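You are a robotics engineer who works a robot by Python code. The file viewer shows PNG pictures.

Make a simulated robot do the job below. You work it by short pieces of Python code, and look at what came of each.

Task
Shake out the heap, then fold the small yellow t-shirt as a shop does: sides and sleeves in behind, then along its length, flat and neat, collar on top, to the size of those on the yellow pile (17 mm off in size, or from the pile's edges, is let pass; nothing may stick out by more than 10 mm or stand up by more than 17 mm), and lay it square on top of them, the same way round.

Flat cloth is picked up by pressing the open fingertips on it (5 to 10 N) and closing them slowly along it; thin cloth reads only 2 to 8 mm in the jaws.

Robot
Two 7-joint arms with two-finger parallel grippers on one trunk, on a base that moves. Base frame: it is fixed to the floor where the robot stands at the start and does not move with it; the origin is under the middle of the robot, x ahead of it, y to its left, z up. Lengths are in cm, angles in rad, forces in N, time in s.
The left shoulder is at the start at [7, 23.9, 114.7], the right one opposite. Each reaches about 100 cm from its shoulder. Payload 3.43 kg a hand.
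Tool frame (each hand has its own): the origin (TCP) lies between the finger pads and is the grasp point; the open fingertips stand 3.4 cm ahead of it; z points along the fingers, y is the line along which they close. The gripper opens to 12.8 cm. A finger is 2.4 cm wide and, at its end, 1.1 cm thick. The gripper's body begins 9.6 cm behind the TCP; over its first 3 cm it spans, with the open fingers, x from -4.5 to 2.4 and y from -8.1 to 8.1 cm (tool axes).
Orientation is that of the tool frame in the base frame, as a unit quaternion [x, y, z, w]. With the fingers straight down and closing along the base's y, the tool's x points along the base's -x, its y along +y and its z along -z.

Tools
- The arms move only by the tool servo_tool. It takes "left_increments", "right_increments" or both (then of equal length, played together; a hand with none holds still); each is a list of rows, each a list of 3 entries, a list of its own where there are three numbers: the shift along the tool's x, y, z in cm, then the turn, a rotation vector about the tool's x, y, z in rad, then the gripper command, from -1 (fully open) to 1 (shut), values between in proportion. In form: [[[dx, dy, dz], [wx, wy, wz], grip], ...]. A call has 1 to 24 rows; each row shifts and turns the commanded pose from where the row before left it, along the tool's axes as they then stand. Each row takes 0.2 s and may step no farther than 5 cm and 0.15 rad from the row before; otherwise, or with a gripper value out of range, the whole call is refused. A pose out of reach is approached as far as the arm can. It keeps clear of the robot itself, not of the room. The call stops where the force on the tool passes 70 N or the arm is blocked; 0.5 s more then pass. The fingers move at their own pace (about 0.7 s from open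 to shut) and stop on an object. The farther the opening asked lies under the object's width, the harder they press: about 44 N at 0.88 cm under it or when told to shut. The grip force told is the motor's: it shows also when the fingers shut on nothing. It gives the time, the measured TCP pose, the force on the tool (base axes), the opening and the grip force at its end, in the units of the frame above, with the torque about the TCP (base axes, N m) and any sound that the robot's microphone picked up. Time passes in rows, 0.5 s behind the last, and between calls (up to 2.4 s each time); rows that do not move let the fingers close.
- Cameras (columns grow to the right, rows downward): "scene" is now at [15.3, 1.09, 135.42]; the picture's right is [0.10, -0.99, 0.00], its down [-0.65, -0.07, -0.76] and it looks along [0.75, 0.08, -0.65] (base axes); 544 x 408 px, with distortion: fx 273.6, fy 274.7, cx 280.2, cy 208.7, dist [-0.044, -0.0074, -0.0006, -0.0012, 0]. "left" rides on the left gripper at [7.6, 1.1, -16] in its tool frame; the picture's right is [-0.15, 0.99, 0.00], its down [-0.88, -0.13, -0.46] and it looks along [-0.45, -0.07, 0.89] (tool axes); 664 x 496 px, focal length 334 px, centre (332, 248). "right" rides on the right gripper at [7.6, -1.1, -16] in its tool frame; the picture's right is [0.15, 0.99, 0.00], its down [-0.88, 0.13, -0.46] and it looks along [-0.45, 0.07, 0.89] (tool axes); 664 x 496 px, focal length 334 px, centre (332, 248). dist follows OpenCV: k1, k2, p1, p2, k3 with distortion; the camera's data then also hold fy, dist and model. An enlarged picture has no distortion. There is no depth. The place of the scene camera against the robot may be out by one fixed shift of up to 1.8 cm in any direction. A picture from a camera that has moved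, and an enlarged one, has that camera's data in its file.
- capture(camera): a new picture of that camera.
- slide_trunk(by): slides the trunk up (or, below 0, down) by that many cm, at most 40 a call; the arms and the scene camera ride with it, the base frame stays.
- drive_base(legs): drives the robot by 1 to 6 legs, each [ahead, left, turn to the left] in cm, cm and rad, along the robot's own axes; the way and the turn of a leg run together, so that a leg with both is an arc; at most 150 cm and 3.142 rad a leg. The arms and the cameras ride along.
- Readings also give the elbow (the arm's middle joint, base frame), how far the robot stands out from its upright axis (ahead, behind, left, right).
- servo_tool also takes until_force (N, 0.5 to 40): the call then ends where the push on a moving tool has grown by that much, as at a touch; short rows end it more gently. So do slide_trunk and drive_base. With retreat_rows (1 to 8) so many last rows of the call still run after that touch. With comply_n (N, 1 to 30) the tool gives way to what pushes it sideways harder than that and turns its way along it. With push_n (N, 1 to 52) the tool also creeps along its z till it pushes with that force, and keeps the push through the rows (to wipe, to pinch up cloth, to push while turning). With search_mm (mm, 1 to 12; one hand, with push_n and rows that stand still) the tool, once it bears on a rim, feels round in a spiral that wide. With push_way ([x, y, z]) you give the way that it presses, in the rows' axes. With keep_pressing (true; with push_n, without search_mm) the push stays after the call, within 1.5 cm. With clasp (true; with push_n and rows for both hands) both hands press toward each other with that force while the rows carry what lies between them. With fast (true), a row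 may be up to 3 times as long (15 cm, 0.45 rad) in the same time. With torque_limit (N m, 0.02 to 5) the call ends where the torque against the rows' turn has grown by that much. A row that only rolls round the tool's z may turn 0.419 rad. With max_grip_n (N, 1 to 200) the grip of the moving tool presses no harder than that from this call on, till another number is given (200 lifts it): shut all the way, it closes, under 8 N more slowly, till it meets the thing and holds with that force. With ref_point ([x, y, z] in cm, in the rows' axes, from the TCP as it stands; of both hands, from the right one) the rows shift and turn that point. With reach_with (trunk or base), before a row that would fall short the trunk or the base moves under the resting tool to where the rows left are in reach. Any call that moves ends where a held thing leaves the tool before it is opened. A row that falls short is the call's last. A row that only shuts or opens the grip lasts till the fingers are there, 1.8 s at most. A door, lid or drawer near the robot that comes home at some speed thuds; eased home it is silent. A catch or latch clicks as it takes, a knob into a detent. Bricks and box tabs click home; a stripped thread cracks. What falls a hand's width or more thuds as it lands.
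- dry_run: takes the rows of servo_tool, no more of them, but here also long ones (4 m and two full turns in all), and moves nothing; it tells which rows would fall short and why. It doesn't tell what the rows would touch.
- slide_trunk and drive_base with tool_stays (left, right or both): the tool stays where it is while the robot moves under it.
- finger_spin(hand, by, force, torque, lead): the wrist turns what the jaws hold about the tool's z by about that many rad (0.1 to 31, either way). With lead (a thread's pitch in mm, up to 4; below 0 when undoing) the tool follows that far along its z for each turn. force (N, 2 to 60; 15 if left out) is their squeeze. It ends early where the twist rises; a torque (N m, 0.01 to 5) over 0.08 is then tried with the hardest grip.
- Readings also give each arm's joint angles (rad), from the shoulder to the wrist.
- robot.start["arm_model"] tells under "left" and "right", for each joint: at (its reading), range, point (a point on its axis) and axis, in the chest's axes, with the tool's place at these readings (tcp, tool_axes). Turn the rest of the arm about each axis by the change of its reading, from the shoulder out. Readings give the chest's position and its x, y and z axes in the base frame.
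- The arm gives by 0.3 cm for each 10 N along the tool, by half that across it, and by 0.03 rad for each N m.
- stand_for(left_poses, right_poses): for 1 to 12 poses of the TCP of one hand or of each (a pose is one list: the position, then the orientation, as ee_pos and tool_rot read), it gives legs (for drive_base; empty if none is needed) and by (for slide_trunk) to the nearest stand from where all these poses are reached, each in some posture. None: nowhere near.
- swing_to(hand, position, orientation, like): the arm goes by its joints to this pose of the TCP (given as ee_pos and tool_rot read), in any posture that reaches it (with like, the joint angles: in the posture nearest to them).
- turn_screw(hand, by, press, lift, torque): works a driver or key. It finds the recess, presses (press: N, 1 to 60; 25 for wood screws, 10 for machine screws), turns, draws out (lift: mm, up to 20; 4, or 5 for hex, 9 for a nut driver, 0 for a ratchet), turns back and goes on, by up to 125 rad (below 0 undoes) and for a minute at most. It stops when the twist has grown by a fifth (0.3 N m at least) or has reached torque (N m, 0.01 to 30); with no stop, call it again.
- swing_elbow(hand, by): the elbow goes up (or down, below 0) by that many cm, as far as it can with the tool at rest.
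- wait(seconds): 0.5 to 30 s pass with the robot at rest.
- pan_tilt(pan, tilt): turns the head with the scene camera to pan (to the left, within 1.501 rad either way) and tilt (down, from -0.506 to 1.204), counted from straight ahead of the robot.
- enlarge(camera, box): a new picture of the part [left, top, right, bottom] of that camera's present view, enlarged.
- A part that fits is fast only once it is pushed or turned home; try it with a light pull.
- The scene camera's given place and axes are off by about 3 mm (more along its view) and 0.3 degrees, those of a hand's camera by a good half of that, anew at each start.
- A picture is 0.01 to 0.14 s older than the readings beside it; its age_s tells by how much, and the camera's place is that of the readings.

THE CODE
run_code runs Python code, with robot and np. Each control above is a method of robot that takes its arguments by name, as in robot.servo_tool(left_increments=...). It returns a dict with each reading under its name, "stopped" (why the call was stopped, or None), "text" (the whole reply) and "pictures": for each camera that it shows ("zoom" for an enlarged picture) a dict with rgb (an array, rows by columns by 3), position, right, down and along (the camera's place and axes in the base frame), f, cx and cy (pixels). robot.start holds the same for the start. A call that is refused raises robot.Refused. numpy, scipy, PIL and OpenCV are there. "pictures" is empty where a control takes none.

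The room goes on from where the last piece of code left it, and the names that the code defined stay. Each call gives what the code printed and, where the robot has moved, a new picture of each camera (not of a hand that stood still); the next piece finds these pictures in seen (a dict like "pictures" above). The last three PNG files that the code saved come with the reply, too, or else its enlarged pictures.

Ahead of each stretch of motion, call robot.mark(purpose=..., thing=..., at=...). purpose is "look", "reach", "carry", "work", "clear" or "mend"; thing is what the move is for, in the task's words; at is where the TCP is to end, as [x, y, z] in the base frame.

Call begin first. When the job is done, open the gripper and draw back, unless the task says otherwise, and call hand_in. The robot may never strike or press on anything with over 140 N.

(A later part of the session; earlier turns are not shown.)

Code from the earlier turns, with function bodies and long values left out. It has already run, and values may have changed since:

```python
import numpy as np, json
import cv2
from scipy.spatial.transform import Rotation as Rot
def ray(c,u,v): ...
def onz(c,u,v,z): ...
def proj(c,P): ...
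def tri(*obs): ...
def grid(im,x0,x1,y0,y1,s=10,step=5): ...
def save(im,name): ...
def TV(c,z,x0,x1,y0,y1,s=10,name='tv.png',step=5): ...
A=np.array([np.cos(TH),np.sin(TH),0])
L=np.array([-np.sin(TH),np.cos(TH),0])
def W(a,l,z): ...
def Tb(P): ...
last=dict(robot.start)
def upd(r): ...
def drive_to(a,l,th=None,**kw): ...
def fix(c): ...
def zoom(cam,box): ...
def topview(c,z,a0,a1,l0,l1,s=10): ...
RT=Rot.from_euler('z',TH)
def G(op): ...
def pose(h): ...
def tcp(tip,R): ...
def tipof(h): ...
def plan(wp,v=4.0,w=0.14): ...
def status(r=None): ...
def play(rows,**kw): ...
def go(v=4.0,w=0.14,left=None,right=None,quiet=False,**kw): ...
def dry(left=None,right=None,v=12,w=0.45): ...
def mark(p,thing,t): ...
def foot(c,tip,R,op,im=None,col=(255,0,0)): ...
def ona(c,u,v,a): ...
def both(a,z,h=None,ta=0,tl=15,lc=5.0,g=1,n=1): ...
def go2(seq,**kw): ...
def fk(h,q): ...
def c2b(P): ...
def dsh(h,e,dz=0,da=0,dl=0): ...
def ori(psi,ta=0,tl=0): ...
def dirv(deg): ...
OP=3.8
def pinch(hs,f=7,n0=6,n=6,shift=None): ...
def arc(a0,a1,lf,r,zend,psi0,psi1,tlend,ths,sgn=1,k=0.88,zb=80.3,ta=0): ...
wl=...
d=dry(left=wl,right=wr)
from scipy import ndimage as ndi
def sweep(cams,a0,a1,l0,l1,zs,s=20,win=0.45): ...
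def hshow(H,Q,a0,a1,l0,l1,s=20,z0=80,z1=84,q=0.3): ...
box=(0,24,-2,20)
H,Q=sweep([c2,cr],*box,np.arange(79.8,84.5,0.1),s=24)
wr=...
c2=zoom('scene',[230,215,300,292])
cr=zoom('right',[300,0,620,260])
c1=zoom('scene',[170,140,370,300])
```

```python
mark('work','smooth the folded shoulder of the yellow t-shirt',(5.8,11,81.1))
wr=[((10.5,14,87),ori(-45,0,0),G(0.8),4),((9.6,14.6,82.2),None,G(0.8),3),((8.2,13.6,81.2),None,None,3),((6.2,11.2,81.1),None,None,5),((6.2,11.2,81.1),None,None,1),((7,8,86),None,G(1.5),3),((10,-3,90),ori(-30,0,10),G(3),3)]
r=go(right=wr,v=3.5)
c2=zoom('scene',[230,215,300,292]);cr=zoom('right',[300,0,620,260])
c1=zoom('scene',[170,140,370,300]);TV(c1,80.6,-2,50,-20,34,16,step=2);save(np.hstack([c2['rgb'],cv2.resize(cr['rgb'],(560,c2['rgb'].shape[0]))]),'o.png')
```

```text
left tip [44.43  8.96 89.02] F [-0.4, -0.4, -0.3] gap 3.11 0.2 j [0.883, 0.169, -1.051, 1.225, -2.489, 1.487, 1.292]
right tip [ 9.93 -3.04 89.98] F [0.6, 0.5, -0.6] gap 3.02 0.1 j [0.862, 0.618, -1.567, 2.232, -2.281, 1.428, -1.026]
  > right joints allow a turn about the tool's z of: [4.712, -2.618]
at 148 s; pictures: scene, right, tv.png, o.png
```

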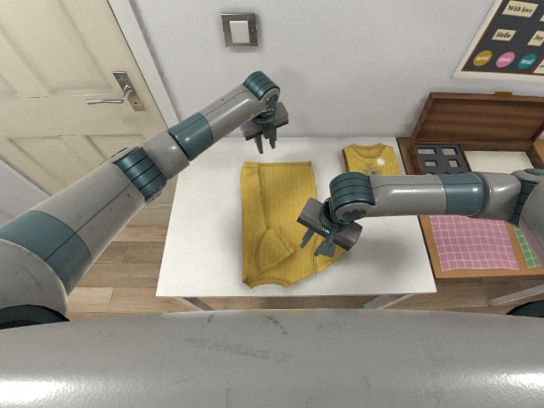

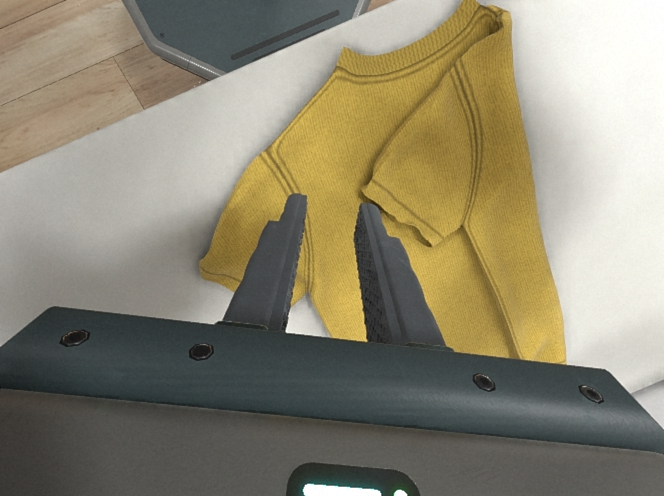

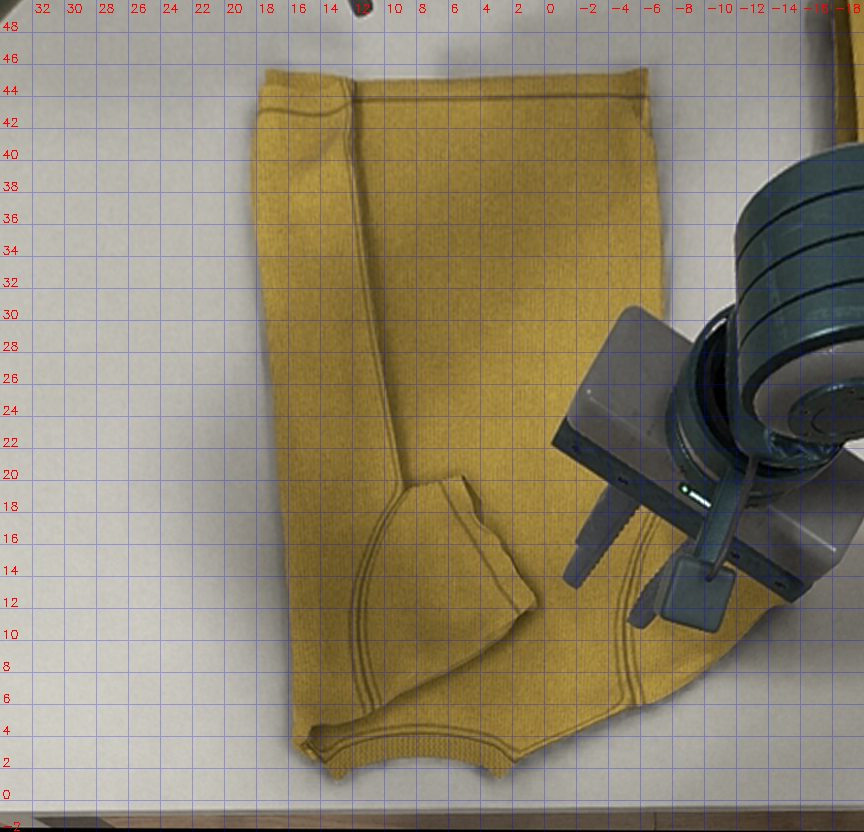

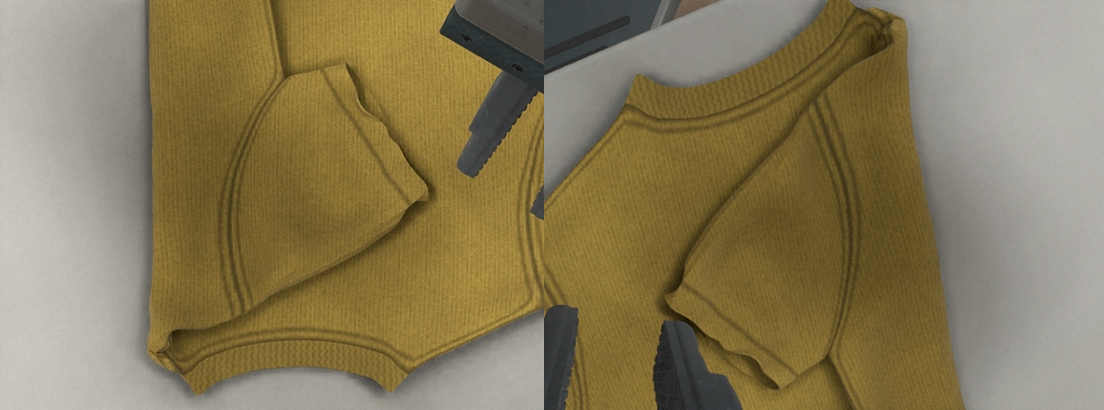

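```python
gH=np.array([45.6,-6.4])-dirv(-45)*1.6
gS=np.array([12.0,-13.9])
wl=[((28,14,93),ori(185,5,0),G(OP)),((15,2,92),ori(165,0,-5),G(OP)),((*gS,86),ori(152),G(OP)),((*gS,80.3),None,None),((13,-1.3,90),ori(180),None),((13,9,81.7),ori(208,0,-25),None)]
wr=[((22,-20,93),ori(-65,5,5),G(OP)),((38,-14,92),ori(-105,3,0),G(OP)),((*gH,86),ori(-135),G(OP)),((*gH,80.3),None,None),((43.5,0.9,84),ori(-180),None),((43.5,5.5,81.3),ori(-222),None)]
d=dry(left=wl,right=wr,v=9)
if 'every row' in d['text']:
    mark('reach','right side and sleeve of the yellow t-shirt',(*gS,80.3))
    r=go(left=wl[:3],right=wr[:3],v=4,w=0.14)
    cl=zoom('left',[190,40,470,260]);cr=zoom('right',[220,60,450,260])
    save(np.hstack([foot(cl,(*gS,80.2),ori(152),OP),foot(cr,(*gH,80.2),ori(-135),OP)]),'o.png')
    save(np.hstack([TV(cl,80.6,6,20,-19,-5,35,step=1),TV(cr,80.3,36,50,-12,2,35,step=1)]),'tv.png')
```

```text
12 rows: every row is in reach
left tip [ 11.99 -14.    86.14] F [-0.2, -0.1, -0.4] gap 3.82 0.0 j [0.792, -0.131, -1.52, 1.531, -2.353, 1.672, 1.114]
right tip [44.54 -5.37 86.1 ] F [0.3, -0.7, 0.2] gap 3.92 0.0 j [1.014, 0.188, -1.223, 0.944, -2.149, 1.422, -0.082]
  > left joints allow a turn about the tool's z of: [4.363, -1.396]
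  > right joints allow a turn about the tool's z of: [1.745, -2.967]
at 152 s; pictures: scene, right, left, o.png, tv.png
```

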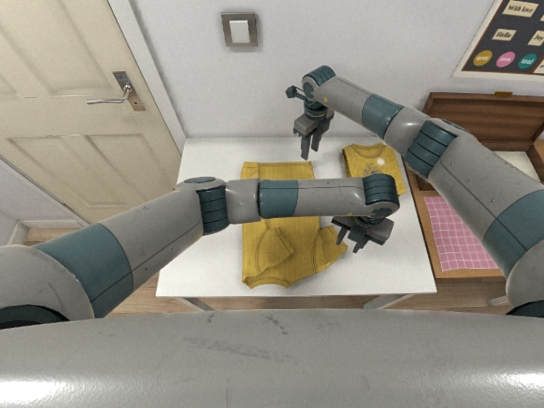

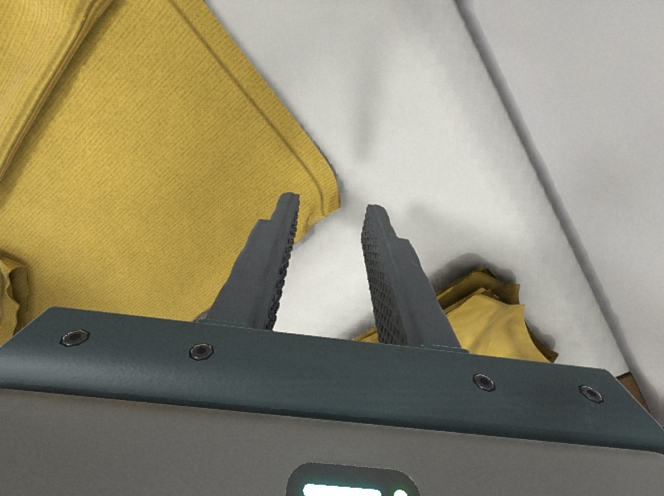

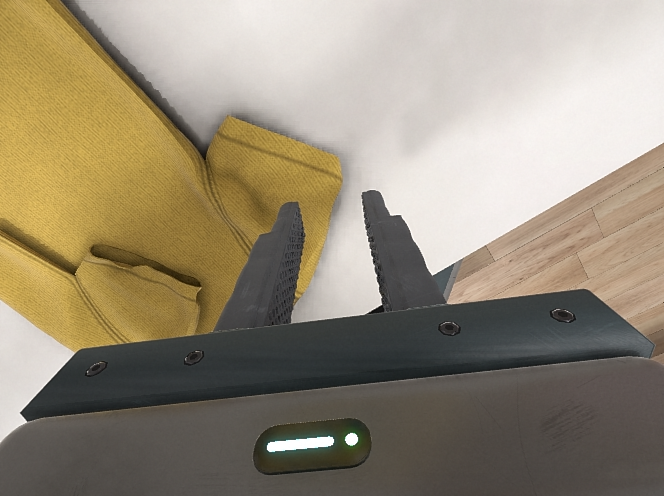

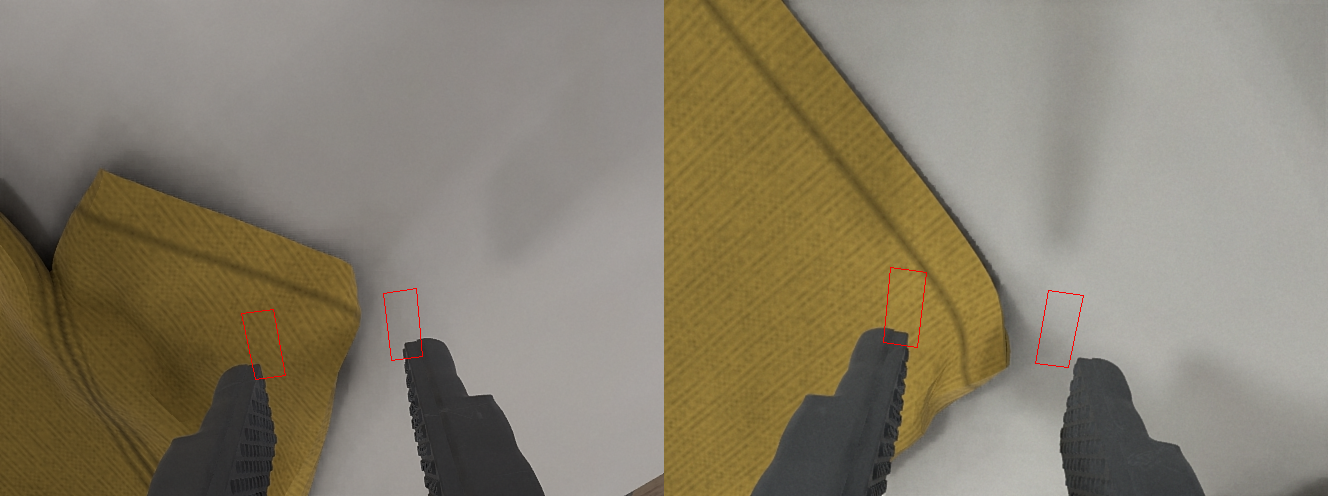

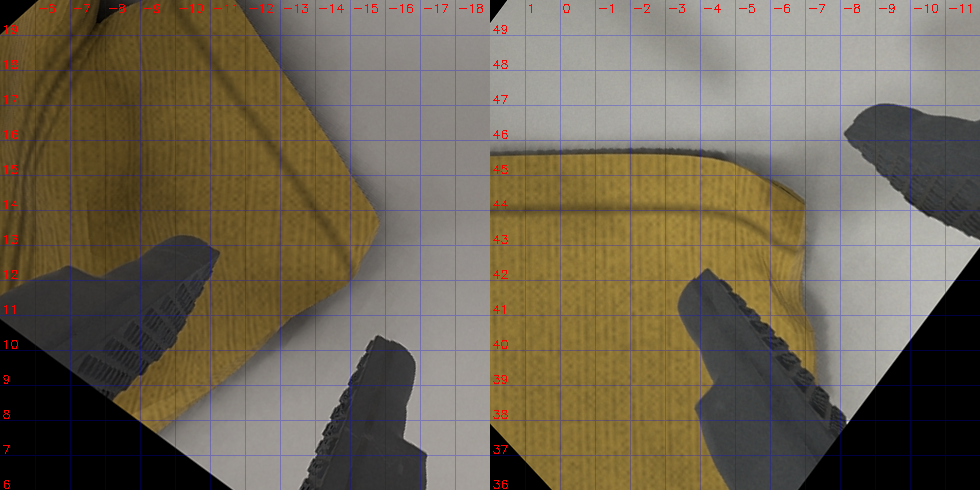

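```python
gH=np.array([44.15,-5.3]);gS=np.array([12.3,-13.7])
r=go(left=[((*gS,81.4),ori(154),None)],right=[((*gH,81.3),ori(-137),None)],v=2.5,quiet=True)
r=pinch(['left','right'],7,shift={'left':tuple(-1.2*dirv(-116)),'right':tuple(-1.3*dirv(-47))})
cl=zoom('left',[240,110,430,280]);cr=zoom('right',[240,110,430,280])
save(np.hstack([cl['rgb'],cr['rgb']]),'o.png')
c1=zoom('scene',[170,140,370,300]);TV(c1,80.6,-2,50,-20,34,16,step=2);
```

```text
left tip [ 12.77 -12.79  80.28] F [-0.5, -1.8, 7.0] gap 0.4 8.3 j [0.744, -0.103, -1.557, 1.424, -2.405, 1.541, 1.08]
right tip [43.4  -4.36 80.22] F [1.7, -0.6, 5.2] gap 0.47 6.9 j [0.96, 0.124, -1.25, 0.799, -2.169, 1.306, -0.105]
  > left joints allow a turn about the tool's z of: [4.363, -1.571]
  > right joints allow a turn about the tool's z of: [2.618, -2.967]
at 156 s; pictures: scene, right, left, o.png, tv.png
```

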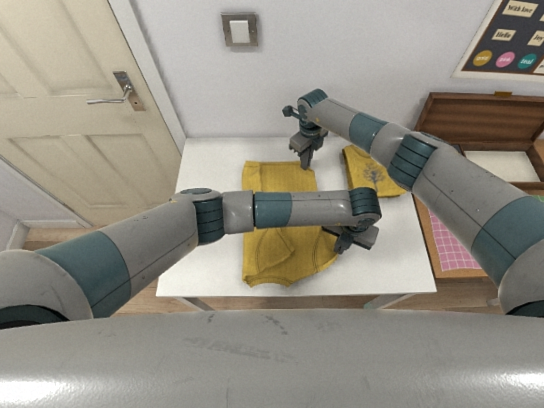

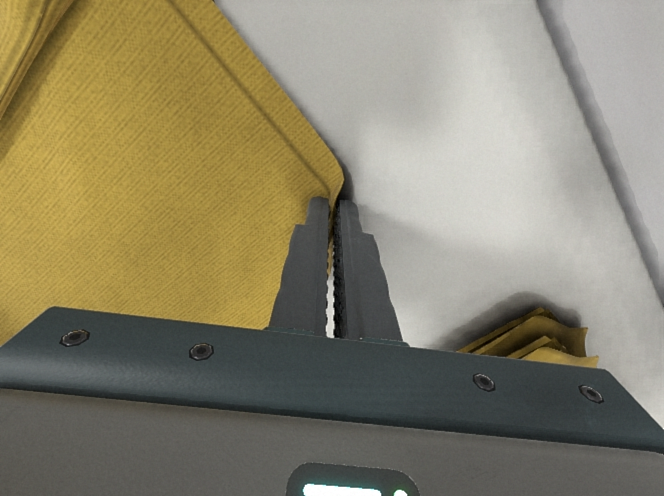

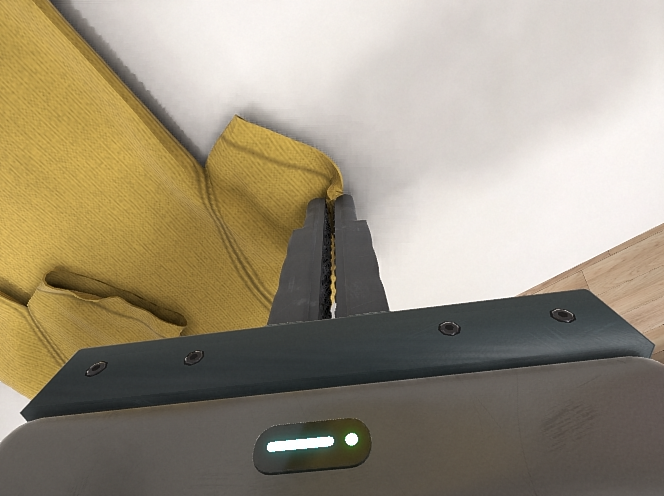

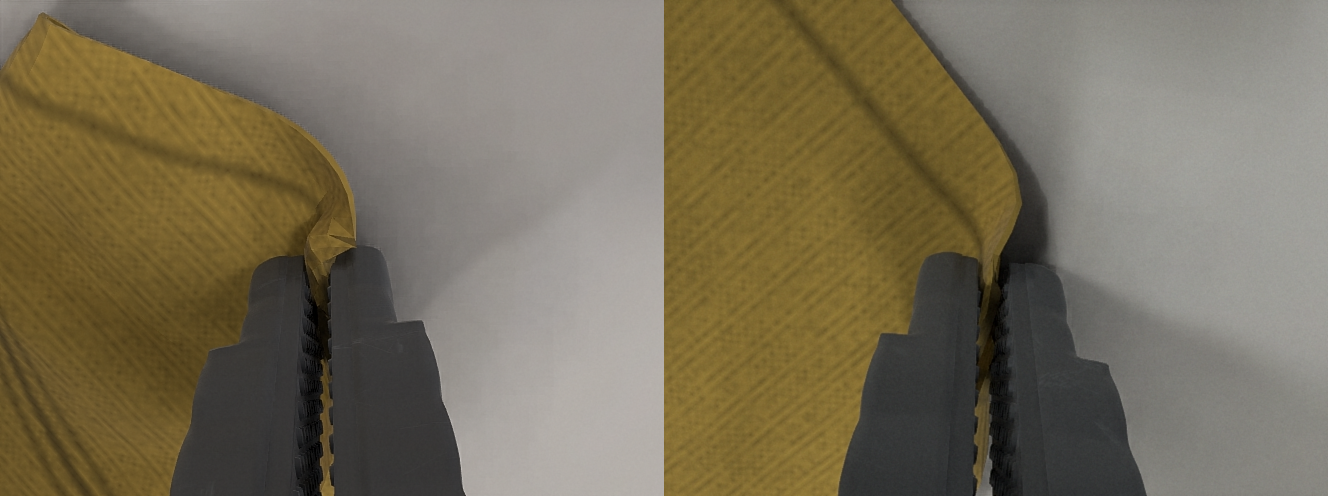

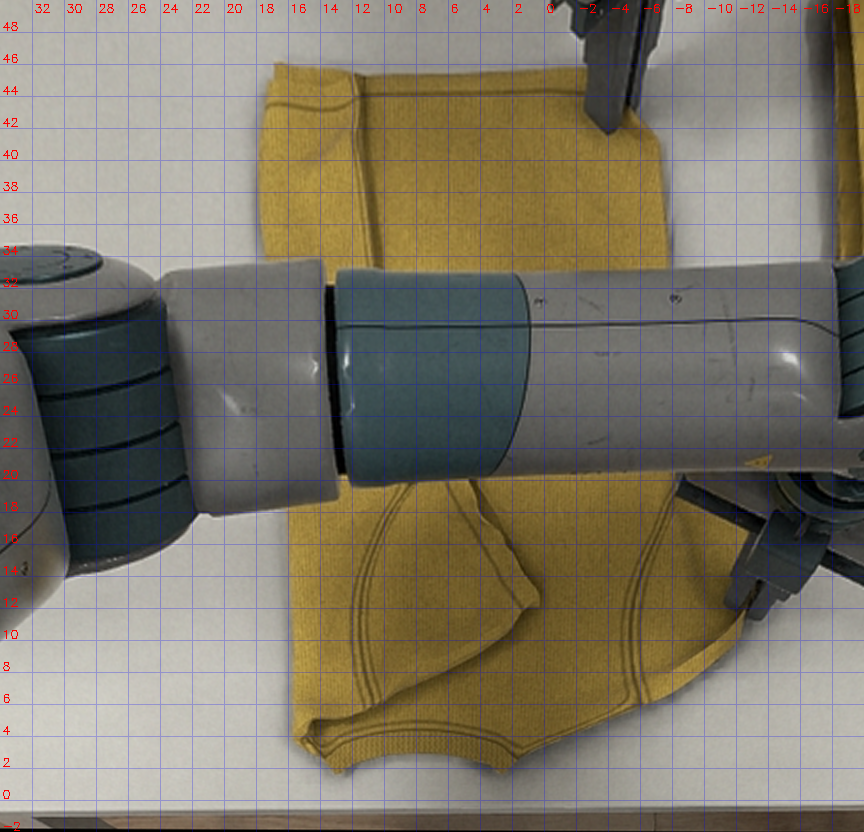

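```python
mark('work','fold the right side and sleeve of the yellow t-shirt in',(12,9.2,81.9))
ths=[20,45,70,95,120,145,165,180]
wr=arc(43.3,42.9,0.8,4.9,81.2,-137,-222,0,ths,sgn=-1,ta=6)
wl=arc(12.9,12.0,-1.3,11.0,81.9,154,206,-25,ths,sgn=-1,k=0.9)
wl[-1]=((12.0,9.3,81.9),)+wl[-1][1:]
wl[-2]=((12.1,8.9,83.0),)+wl[-2][1:]
d=dry(left=wl,right=wr)
if 'every row' in d['text']:
    r=go(left=wl,right=wr,v=2.6)
    c1=zoom('scene',[170,140,370,300]);TV(c1,80.6,-2,50,-20,34,16,step=2);
```

```text
16 rows: every row is in reach
left tip [12.1   9.52 81.69] F [-1.6, 1.0, 0.3] gap 0.36 6.6 j [0.503, 0.637, -1.267, 1.983, -2.327, 1.126, 1.648]
right tip [42.86  5.79 80.96] F [0.4, -0.6, 0.7] gap 0.47 7.2 j [0.874, -0.03, -1.086, 0.838, -2.478, 1.337, 1.503]
  > left joints allow a turn about the tool's z of: [5.934, -2.269]
  > right joints allow a turn about the tool's z of: [1.571, -4.712]
at 161 s; pictures: scene, right, left, tv.png
```

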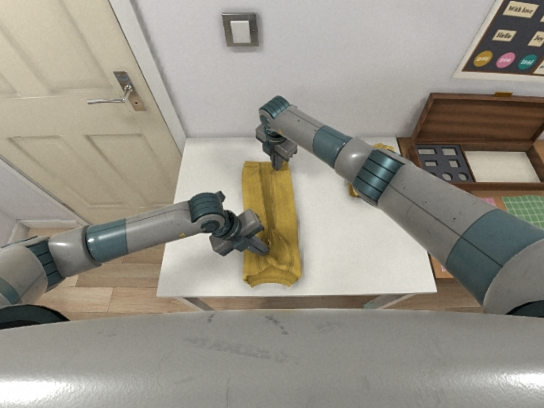

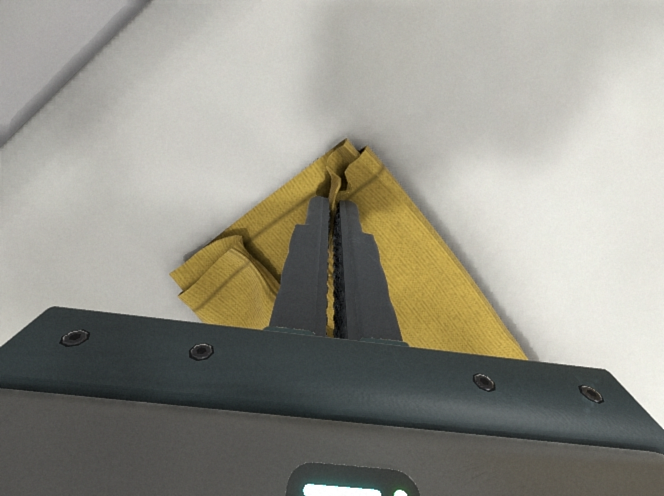

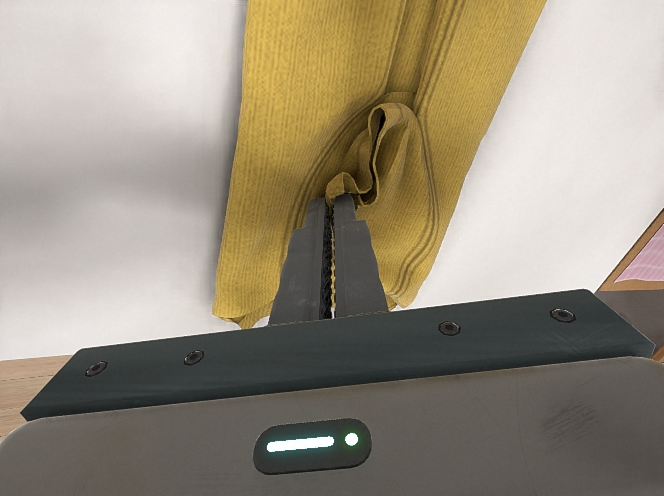

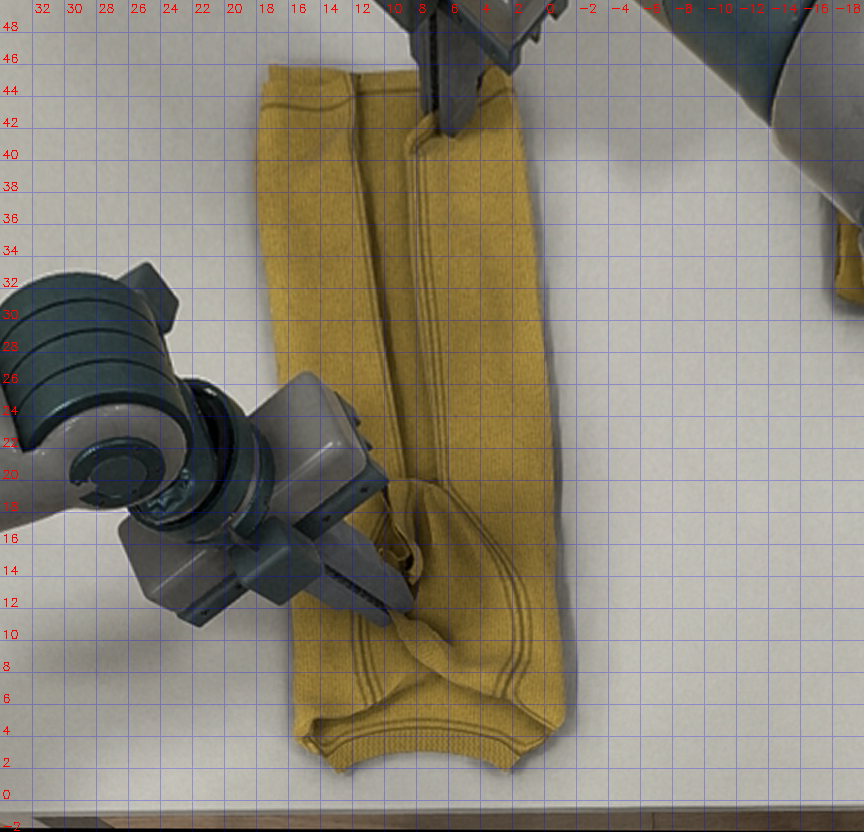

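```python
wl=[((12.0,9.1,82.0),None,1,3),((12,9.4,82.3),None,G(2.4),1),(None,None,G(2.4),2),((12,14.2,82.2),None,G(2.4),4),((12,19,90),ori(195,0,-15),G(3),3)]
wr=[((42.9,4.8,81.2),None,1,3),((43,4.9,81.4),None,G(2.2),1),(None,None,G(2.2),2),((45.0,7.4,81.5),ori(-222,10,0),G(2.2),4),((43.5,4,90),ori(-205,14,0),G(3),3)]
d=dry(left=wl,right=wr)
if 'every row' in d['text']:
    r=go(left=[wl[0]],right=[wr[0]],v=3,quiet=True)
    mark('clear','right side of the yellow t-shirt',(12,19,90))
    r=go(left=wl[1:],right=wr[1:],v=3)
    c2=zoom('scene',[235,215,310,292]);cl=zoom('left',[300,40,620,320])
    c1=zoom('scene',[170,140,370,300]);TV(c1,80.8,-2,50,-20,34,16,step=2);save(np.hstack([c2['rgb'],cv2.resize(cl['rgb'],(560,c2['rgb'].shape[0]))]),'o.png')
```

```text
13 rows: every row is in reach
left tip [11.97 19.1  89.94] F [-1.2, 0.3, 0.0] gap 2.95 0.1 j [0.648, 0.824, -1.272, 2.234, -2.234, 1.347, 1.56]
right tip [43.52  4.02 90.02] F [1.0, -0.6, 0.7] gap 3.06 0.0 j [0.911, 0.127, -1.124, 1.246, -2.489, 1.494, 1.374]
  > left joints allow a turn about the tool's z of: [5.236, -2.094]
  > right joints allow a turn about the tool's z of: [1.92, -4.712]
at 165 s; pictures: scene, right, left, tv.png, o.png
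```

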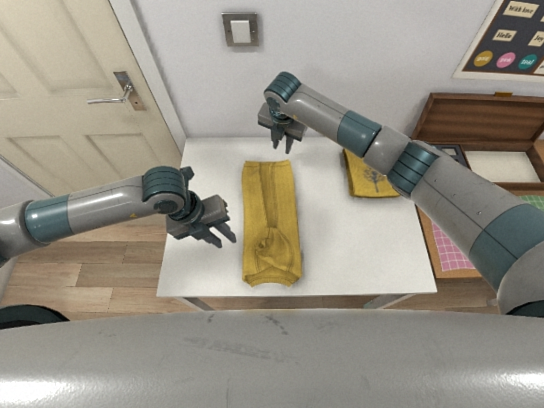

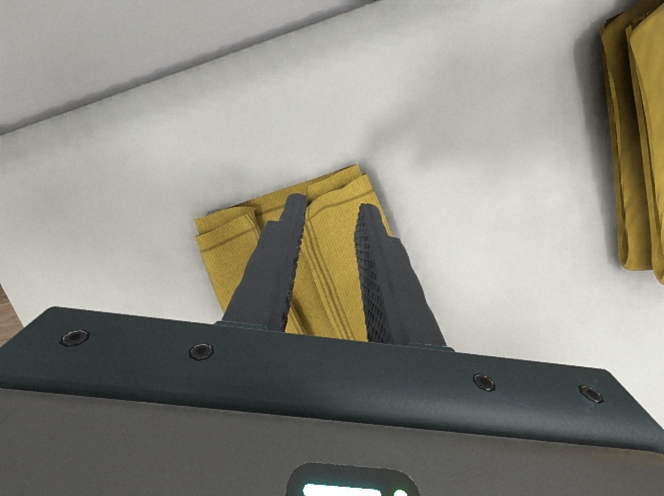

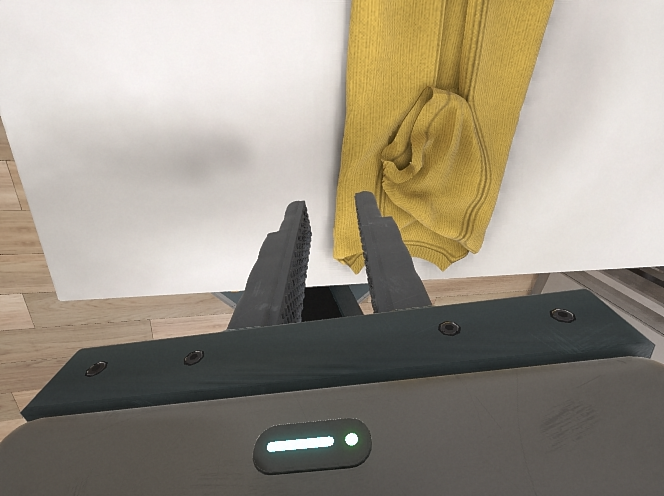

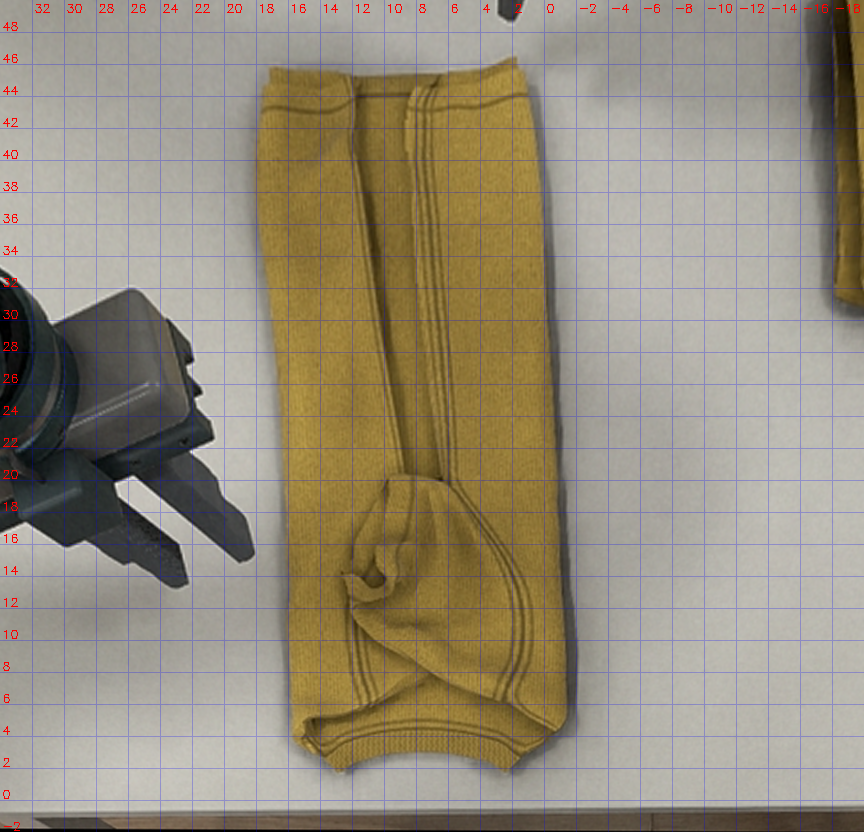

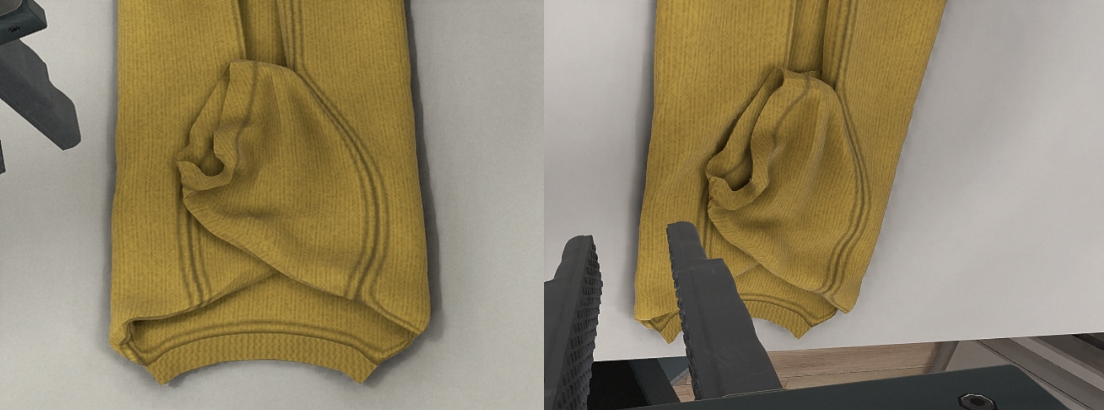

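```python
def align(ref,c,z,a0,a1,l0,l1,m=0.8,s=30):
    f=lambda im:(lambda g:ndi.gaussian_filter(g,1)-ndi.gaussian_filter(g,0.4*s))(np.log(im.astype(np.float32).mean(2)+5))
    t=f(topview(ref,z,a0,a1,l0,l1,s));b=f(topview(c,z,a0-m,a1+m,l0-m,l1+m,s))
    R_=cv2.matchTemplate(b,t,cv2.TM_CCOEFF_NORMED);i,j=np.unravel_index(R_.argmax(),R_.shape)
    da=m-i/s;dl=m-j/s
    c=dict(c);c['position']=np.array(c['position'])-da*A-dl*L
    print('align',round(da,2),round(dl,2),R_.max());return c
c2a=align(cl,c2,80.5,1.2,5.5,0.5,9)
box=(0,24,-3,19)
H,Q=sweep([c2a,cl],*box,np.arange(79.8,85,0.1),s=24,win=0.35)
save(np.hstack([hshow(H,Q,*box,s=24,z1=85),TV(c2a,82,*box,24,step=2)]),'o.png')
```

```text
align -0.43 -0.6 0.18137583
at 165 s; pictures: tv.png, o.png
```

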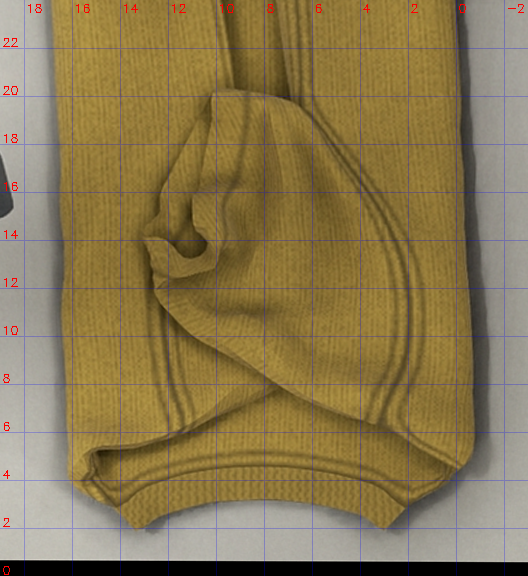

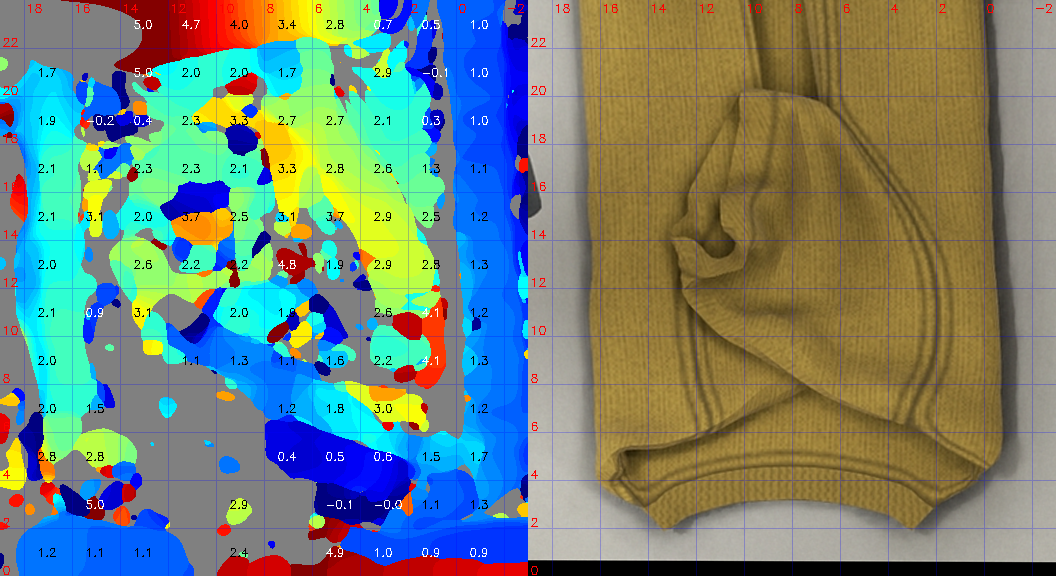

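```python
c2=zoom('scene',[238,222,306,290]);cl=zoom('left',[330,70,520,280])
```

```text
at 165 s; pictures: 209_zoom.png, 210_zoom.png
```

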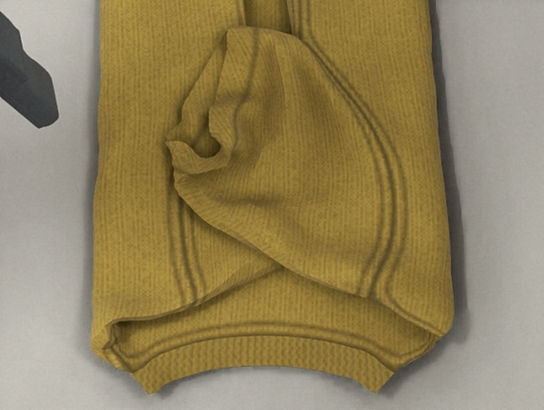

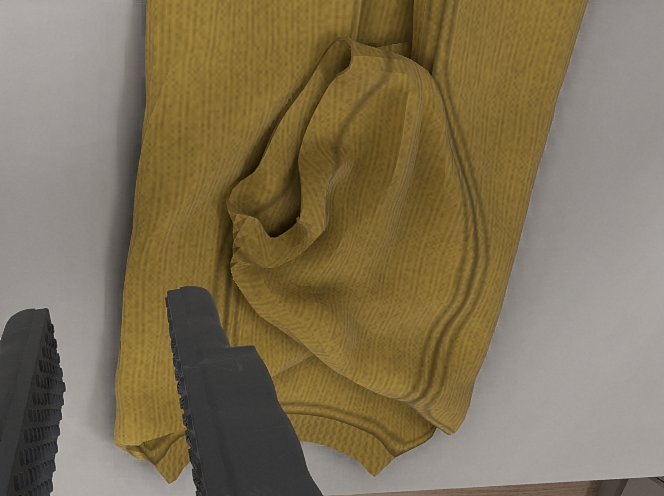

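```python
for n,o in {'colR':((c2,376,396),(cl,375,478)),'colL':((c2,150,394),(cl,166,484)),'cuff notch':((c2,222,147),(cl,297,222)),'cuff near':((c2,166,143),(cl,230,210)),'underarm':((c2,228,30),(cl,347,40)),'underseam':((c2,256,30),(cl,388,52)),'armtopR':((c2,368,297),(cl,420,402)),'shR':((c2,443,335),(cl,450,436)),'shL':((c2,105,322),(cl,118,445))}.items():
    X,e=tri(*o);print(n,Tb(X),e)
```

```text
colR [ 1.58  2.26 80.99] [0.08, 0.08]
colL [ 1.69 12.81 80.79] [0.01, 0.01]
cuff notch [13.59  9.67 81.46] [0.08, 0.08]
cuff near [13.85 12.45 81.33] [0.08, 0.08]
underarm [19.84  9.48 81.73] [0.13, 0.13]
underseam [19.65  8.04 82.13] [0.12, 0.12]
armtopR [ 6.09  2.42 82.24] [0.35, 0.35]
shR [ 4.16 -0.82 81.54] [0.04, 0.04]
shL [ 4.57 15.31 81.87] [0.42, 0.42]
at 165 s; pictures: none, as the robot has not moved
```

```python
c1=zoom('scene',[232,150,308,200]);TV(c1,80.8,36,49,-2,21,36,step=1);
AX=3.0
def pair(a,l,z,h,ta=0,tl=7,g=1,n=1,ax=None):
    ax=AX if ax is None else ax
    Rz=RT*Rot.from_euler('z',np.radians(ax))*RT.inv()
    s,c=np.sin(np.radians(ax)),np.cos(np.radians(ax))
    return ((a-h*s,l+h*c,z),Rz*ori(-90,ta,-tl),g,n),((a+h*s,l-h*c,z),Rz*ori(90,ta,tl),g,n)
OP2=4.6
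p=pair(44.3,9.4,86,5.8,ta=-4,g=G(OP2))
wl=[((30,21,92),ori(235,5,-10),G(OP2)),pair(44.3,9.4,90,5.8,ta=0,g=G(OP2))[0],p[0],pair(44.3,9.4,80.3,5.8,ta=-4)[0]]
wr=[((43,1,92),ori(-238,8,5),G(OP2)),pair(44.3,9.4,90,5.8,ta=0,g=G(OP2))[1],p[1],pair(44.3,9.4,80.3,5.8,ta=-4)[1]]
d=dry(left=wl,right=wr,v=8)
print(Tb(last['chest position']),[dsh('left',e) for e in wl],[dsh('right',e) for e in wr])
```

```text
7 rows: right hand would fall short: row 7 (row 7: the arm is stretched; short by 0.9 cm and 0.0 rad; the last pose is in reach with the trunk moved by -5.0 cm; with reach_with the robot looks for a place from which the rows are in reach)
[-26.22   4.94 141.68] [52.8, 68.9, 72.2, 74.6] [65.8, 71.8, 75.0, 77.4]
at 165 s; pictures: scene, tv.png
```

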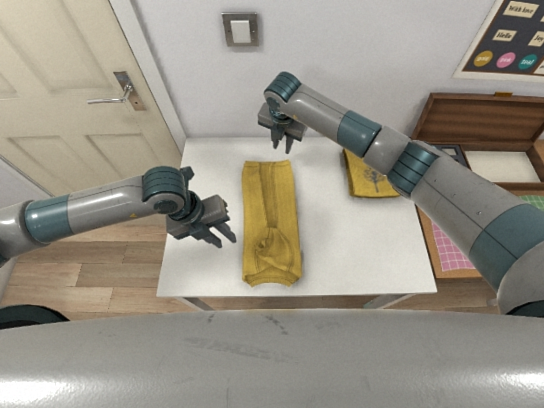

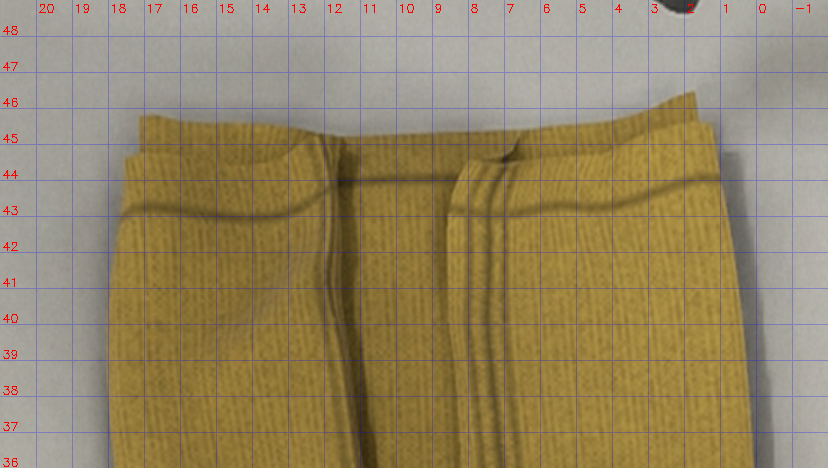

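```python
mark('reach','hem of the yellow t-shirt',(44.2,15.1,80.3))
p=pair(44.2,9.35,95,5.8,ta=-4,g=G(OP2))
wl=[((30,21,94),ori(235,5,-10),G(OP2)),p[0]]
wr=[((43,1,94),ori(-238,8,5),G(OP2)),p[1]]
r=go(left=wl,right=wr,v=4,quiet=True)
r=upd(robot.slide_trunk(by=-9));status(r)
cl=zoom('left',[220,60,450,260]);cr=zoom('right',[220,60,450,260])
p=pair(44.2,9.35,80.3,5.8,ta=-4,g=G(OP2))
save(np.hstack([foot(cl,p[0][0],p[0][1],OP2),foot(cr,p[1][0],p[1][1],OP2)]),'o.png')
```

```text
left tip [43.9  15.04 86.1 ] F [0.0, 0.4, 0.1] gap 4.55 0.0 j [1.03, 0.278, -1.028, 1.126, -2.063, 1.613, 2.314]
right tip [44.51  3.49 86.1 ] F [1.0, 0.7, 0.0] gap 4.55 0.1 j [0.974, 0.002, -0.761, 0.948, -2.391, 1.714, 2.143]
at 170 s; pictures: scene, right, left, o.png
```

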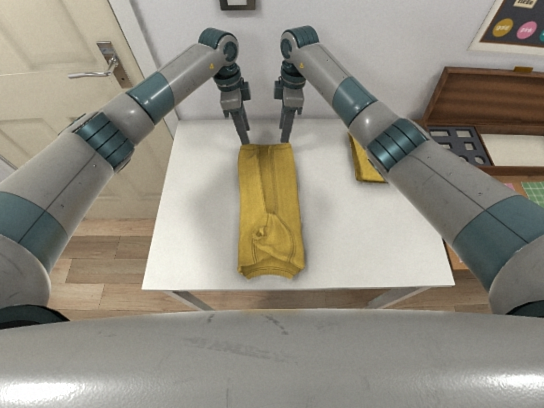

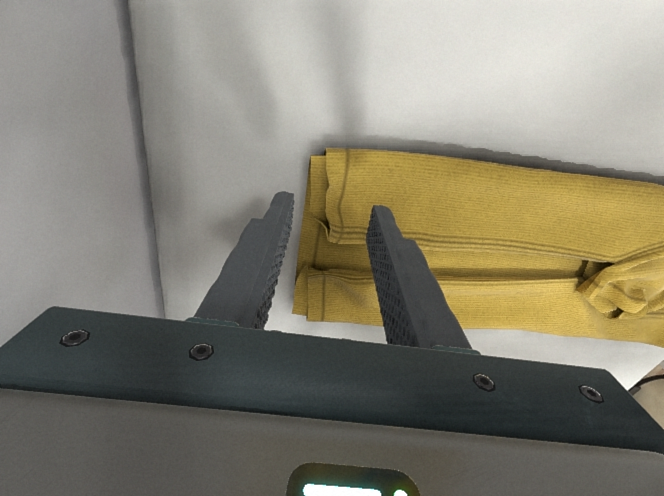

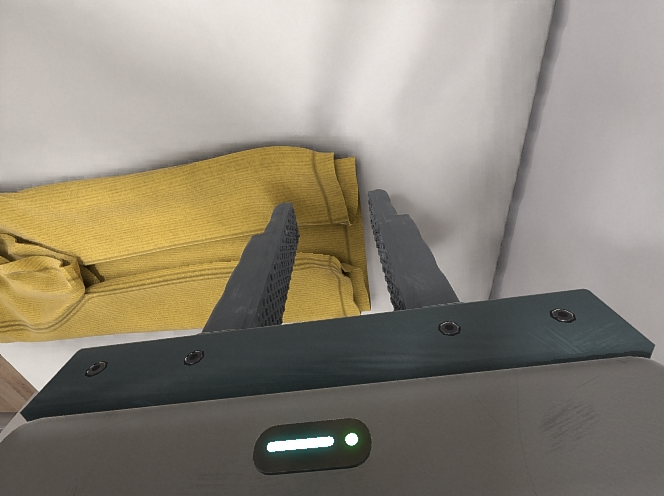

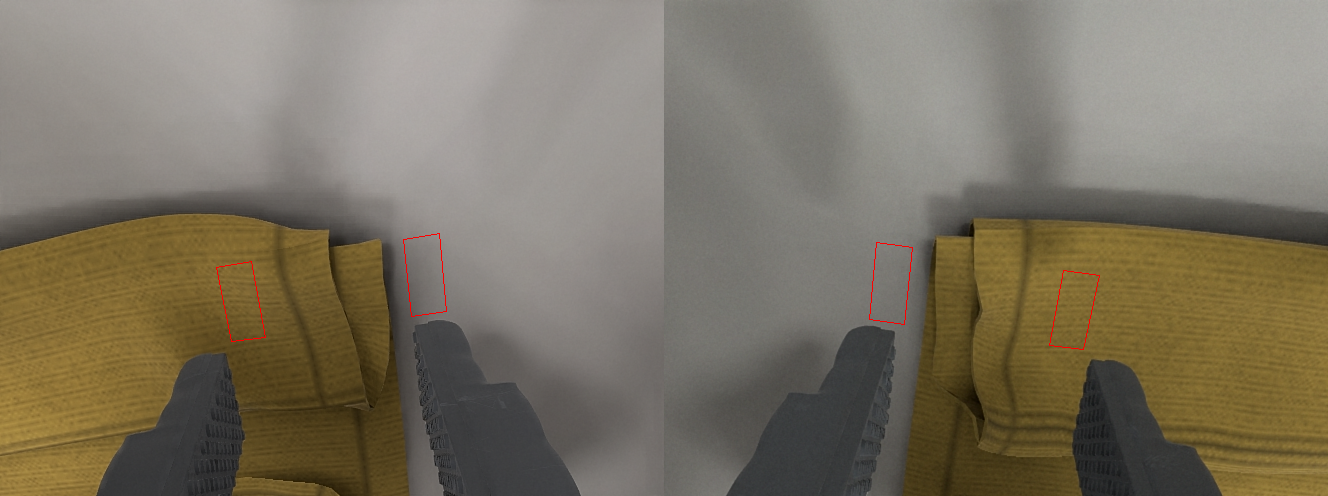

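```python
p=pair(44.2,9.35,81.6,5.8,ta=-4,g=G(OP2))
r=go(left=[p[0]],right=[p[1]],v=2.5,quiet=True)
sh=tuple(-1.7*dirv(AX))
r=pinch(['left','right'],7,n0=7,n=7,shift={'left':sh,'right':sh})
cl=zoom('left',[240,110,430,280]);cr=zoom('right',[240,110,430,280])
save(np.hstack([cl['rgb'],cr['rgb']]),'o.png')
c1=zoom('scene',[200,120,340,290]);TV(c1,80.8,-2,50,-6,24,16,step=2);
```

```text
left tip [42.23 14.83 80.5 ] F [0.9, 0.6, 6.7] gap 0.56 8.5 j [0.962, 0.271, -1.056, 1.096, -2.094, 1.527, 2.3]
right tip [42.77  3.75 80.46] F [1.7, 1.7, 7.1] gap 0.47 43.9 j [0.913, -0.002, -0.794, 0.901, -2.398, 1.62, 2.115]
  > left joints allow a turn about the tool's z of: [5.236, -1.047]
  > right joints allow a turn about the tool's z of: [1.047, -5.236]
at 174 s; pictures: scene, right, left, o.png, tv.png
```

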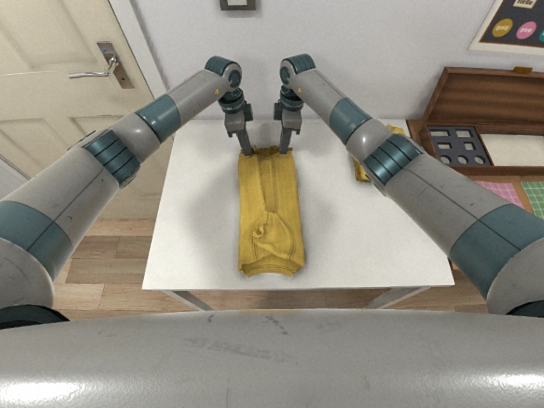

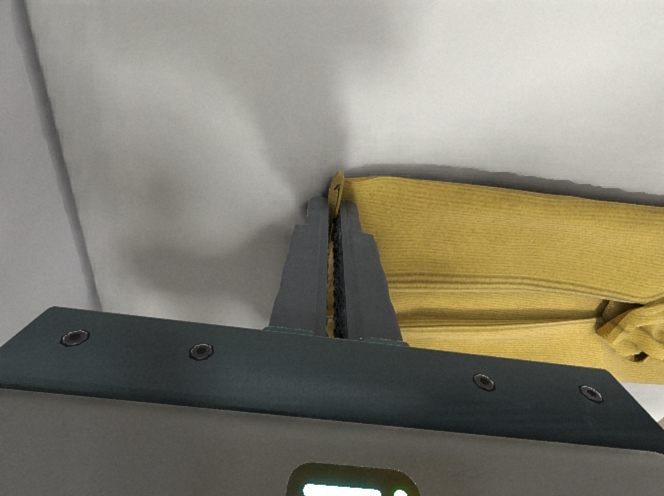

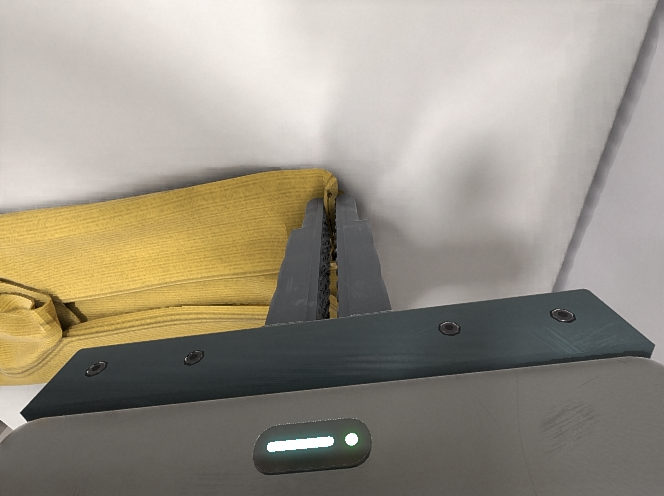

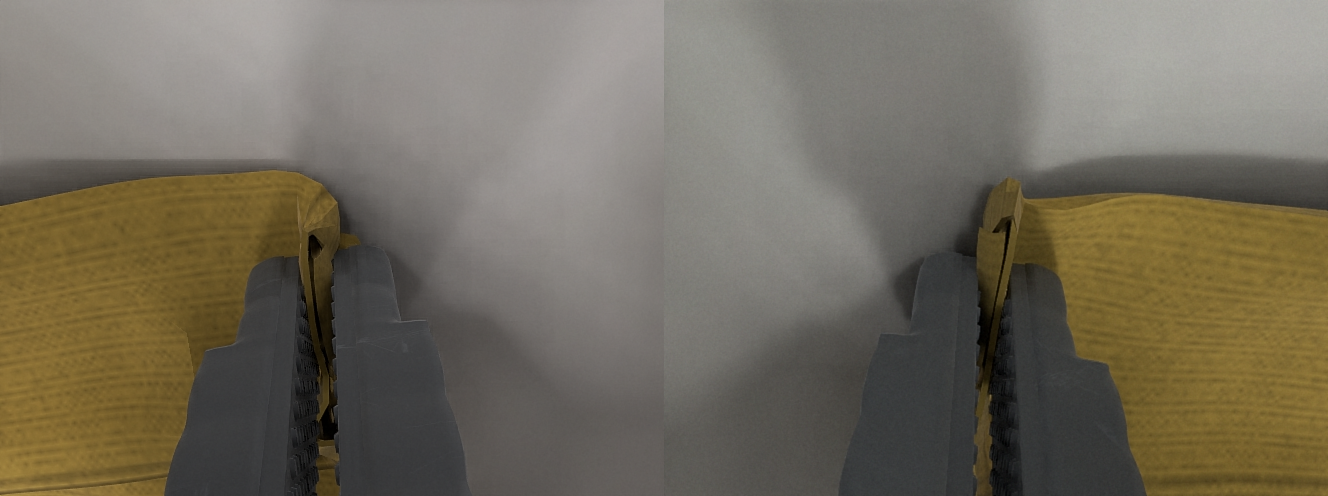

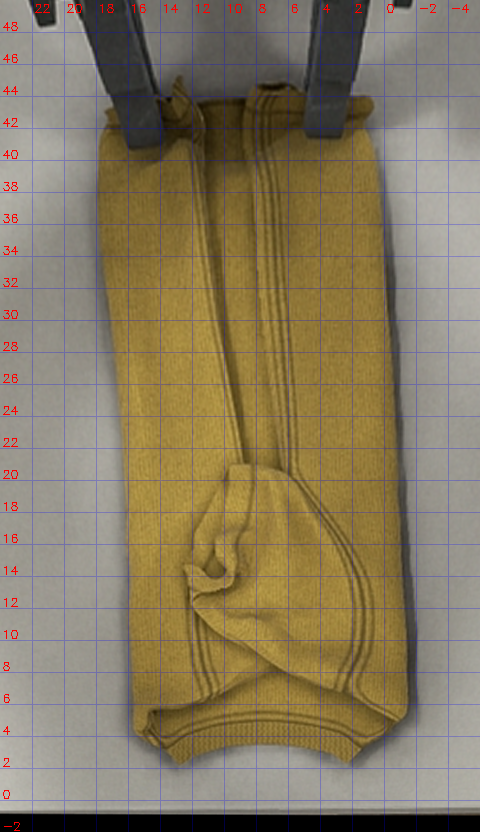

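```python
hh=5.55
def lc(a): return 9.3-(42.5-a)*0.058
seq=[pair(a,lc(a),z,hh,ta=t,n=2) for a,z,t in [(41.5,83,-4),(38,88,-2),(32,92,0),(24.5,93.5,0),(17,91.5,5),(11.5,87,10),(8.1,82.4,15)]]
d=dry(left=[s[0] for s in seq],right=[s[1] for s in seq],v=8)
print(robot.stand_for(left_poses=[list(map(float,[*tcp(s[0][0],s[0][1]),*s[0][1].as_quat()])) for s in seq],right_poses=[list(map(float,[*tcp(s[1][0],s[1][1]),*s[1][1].as_quat()])) for s in seq])['text'])
```

```text
14 rows: every row is in reach
legs: [[15.0, 0.0, 0.0]]
by: 10.0
at 174 s; pictures: scene
```

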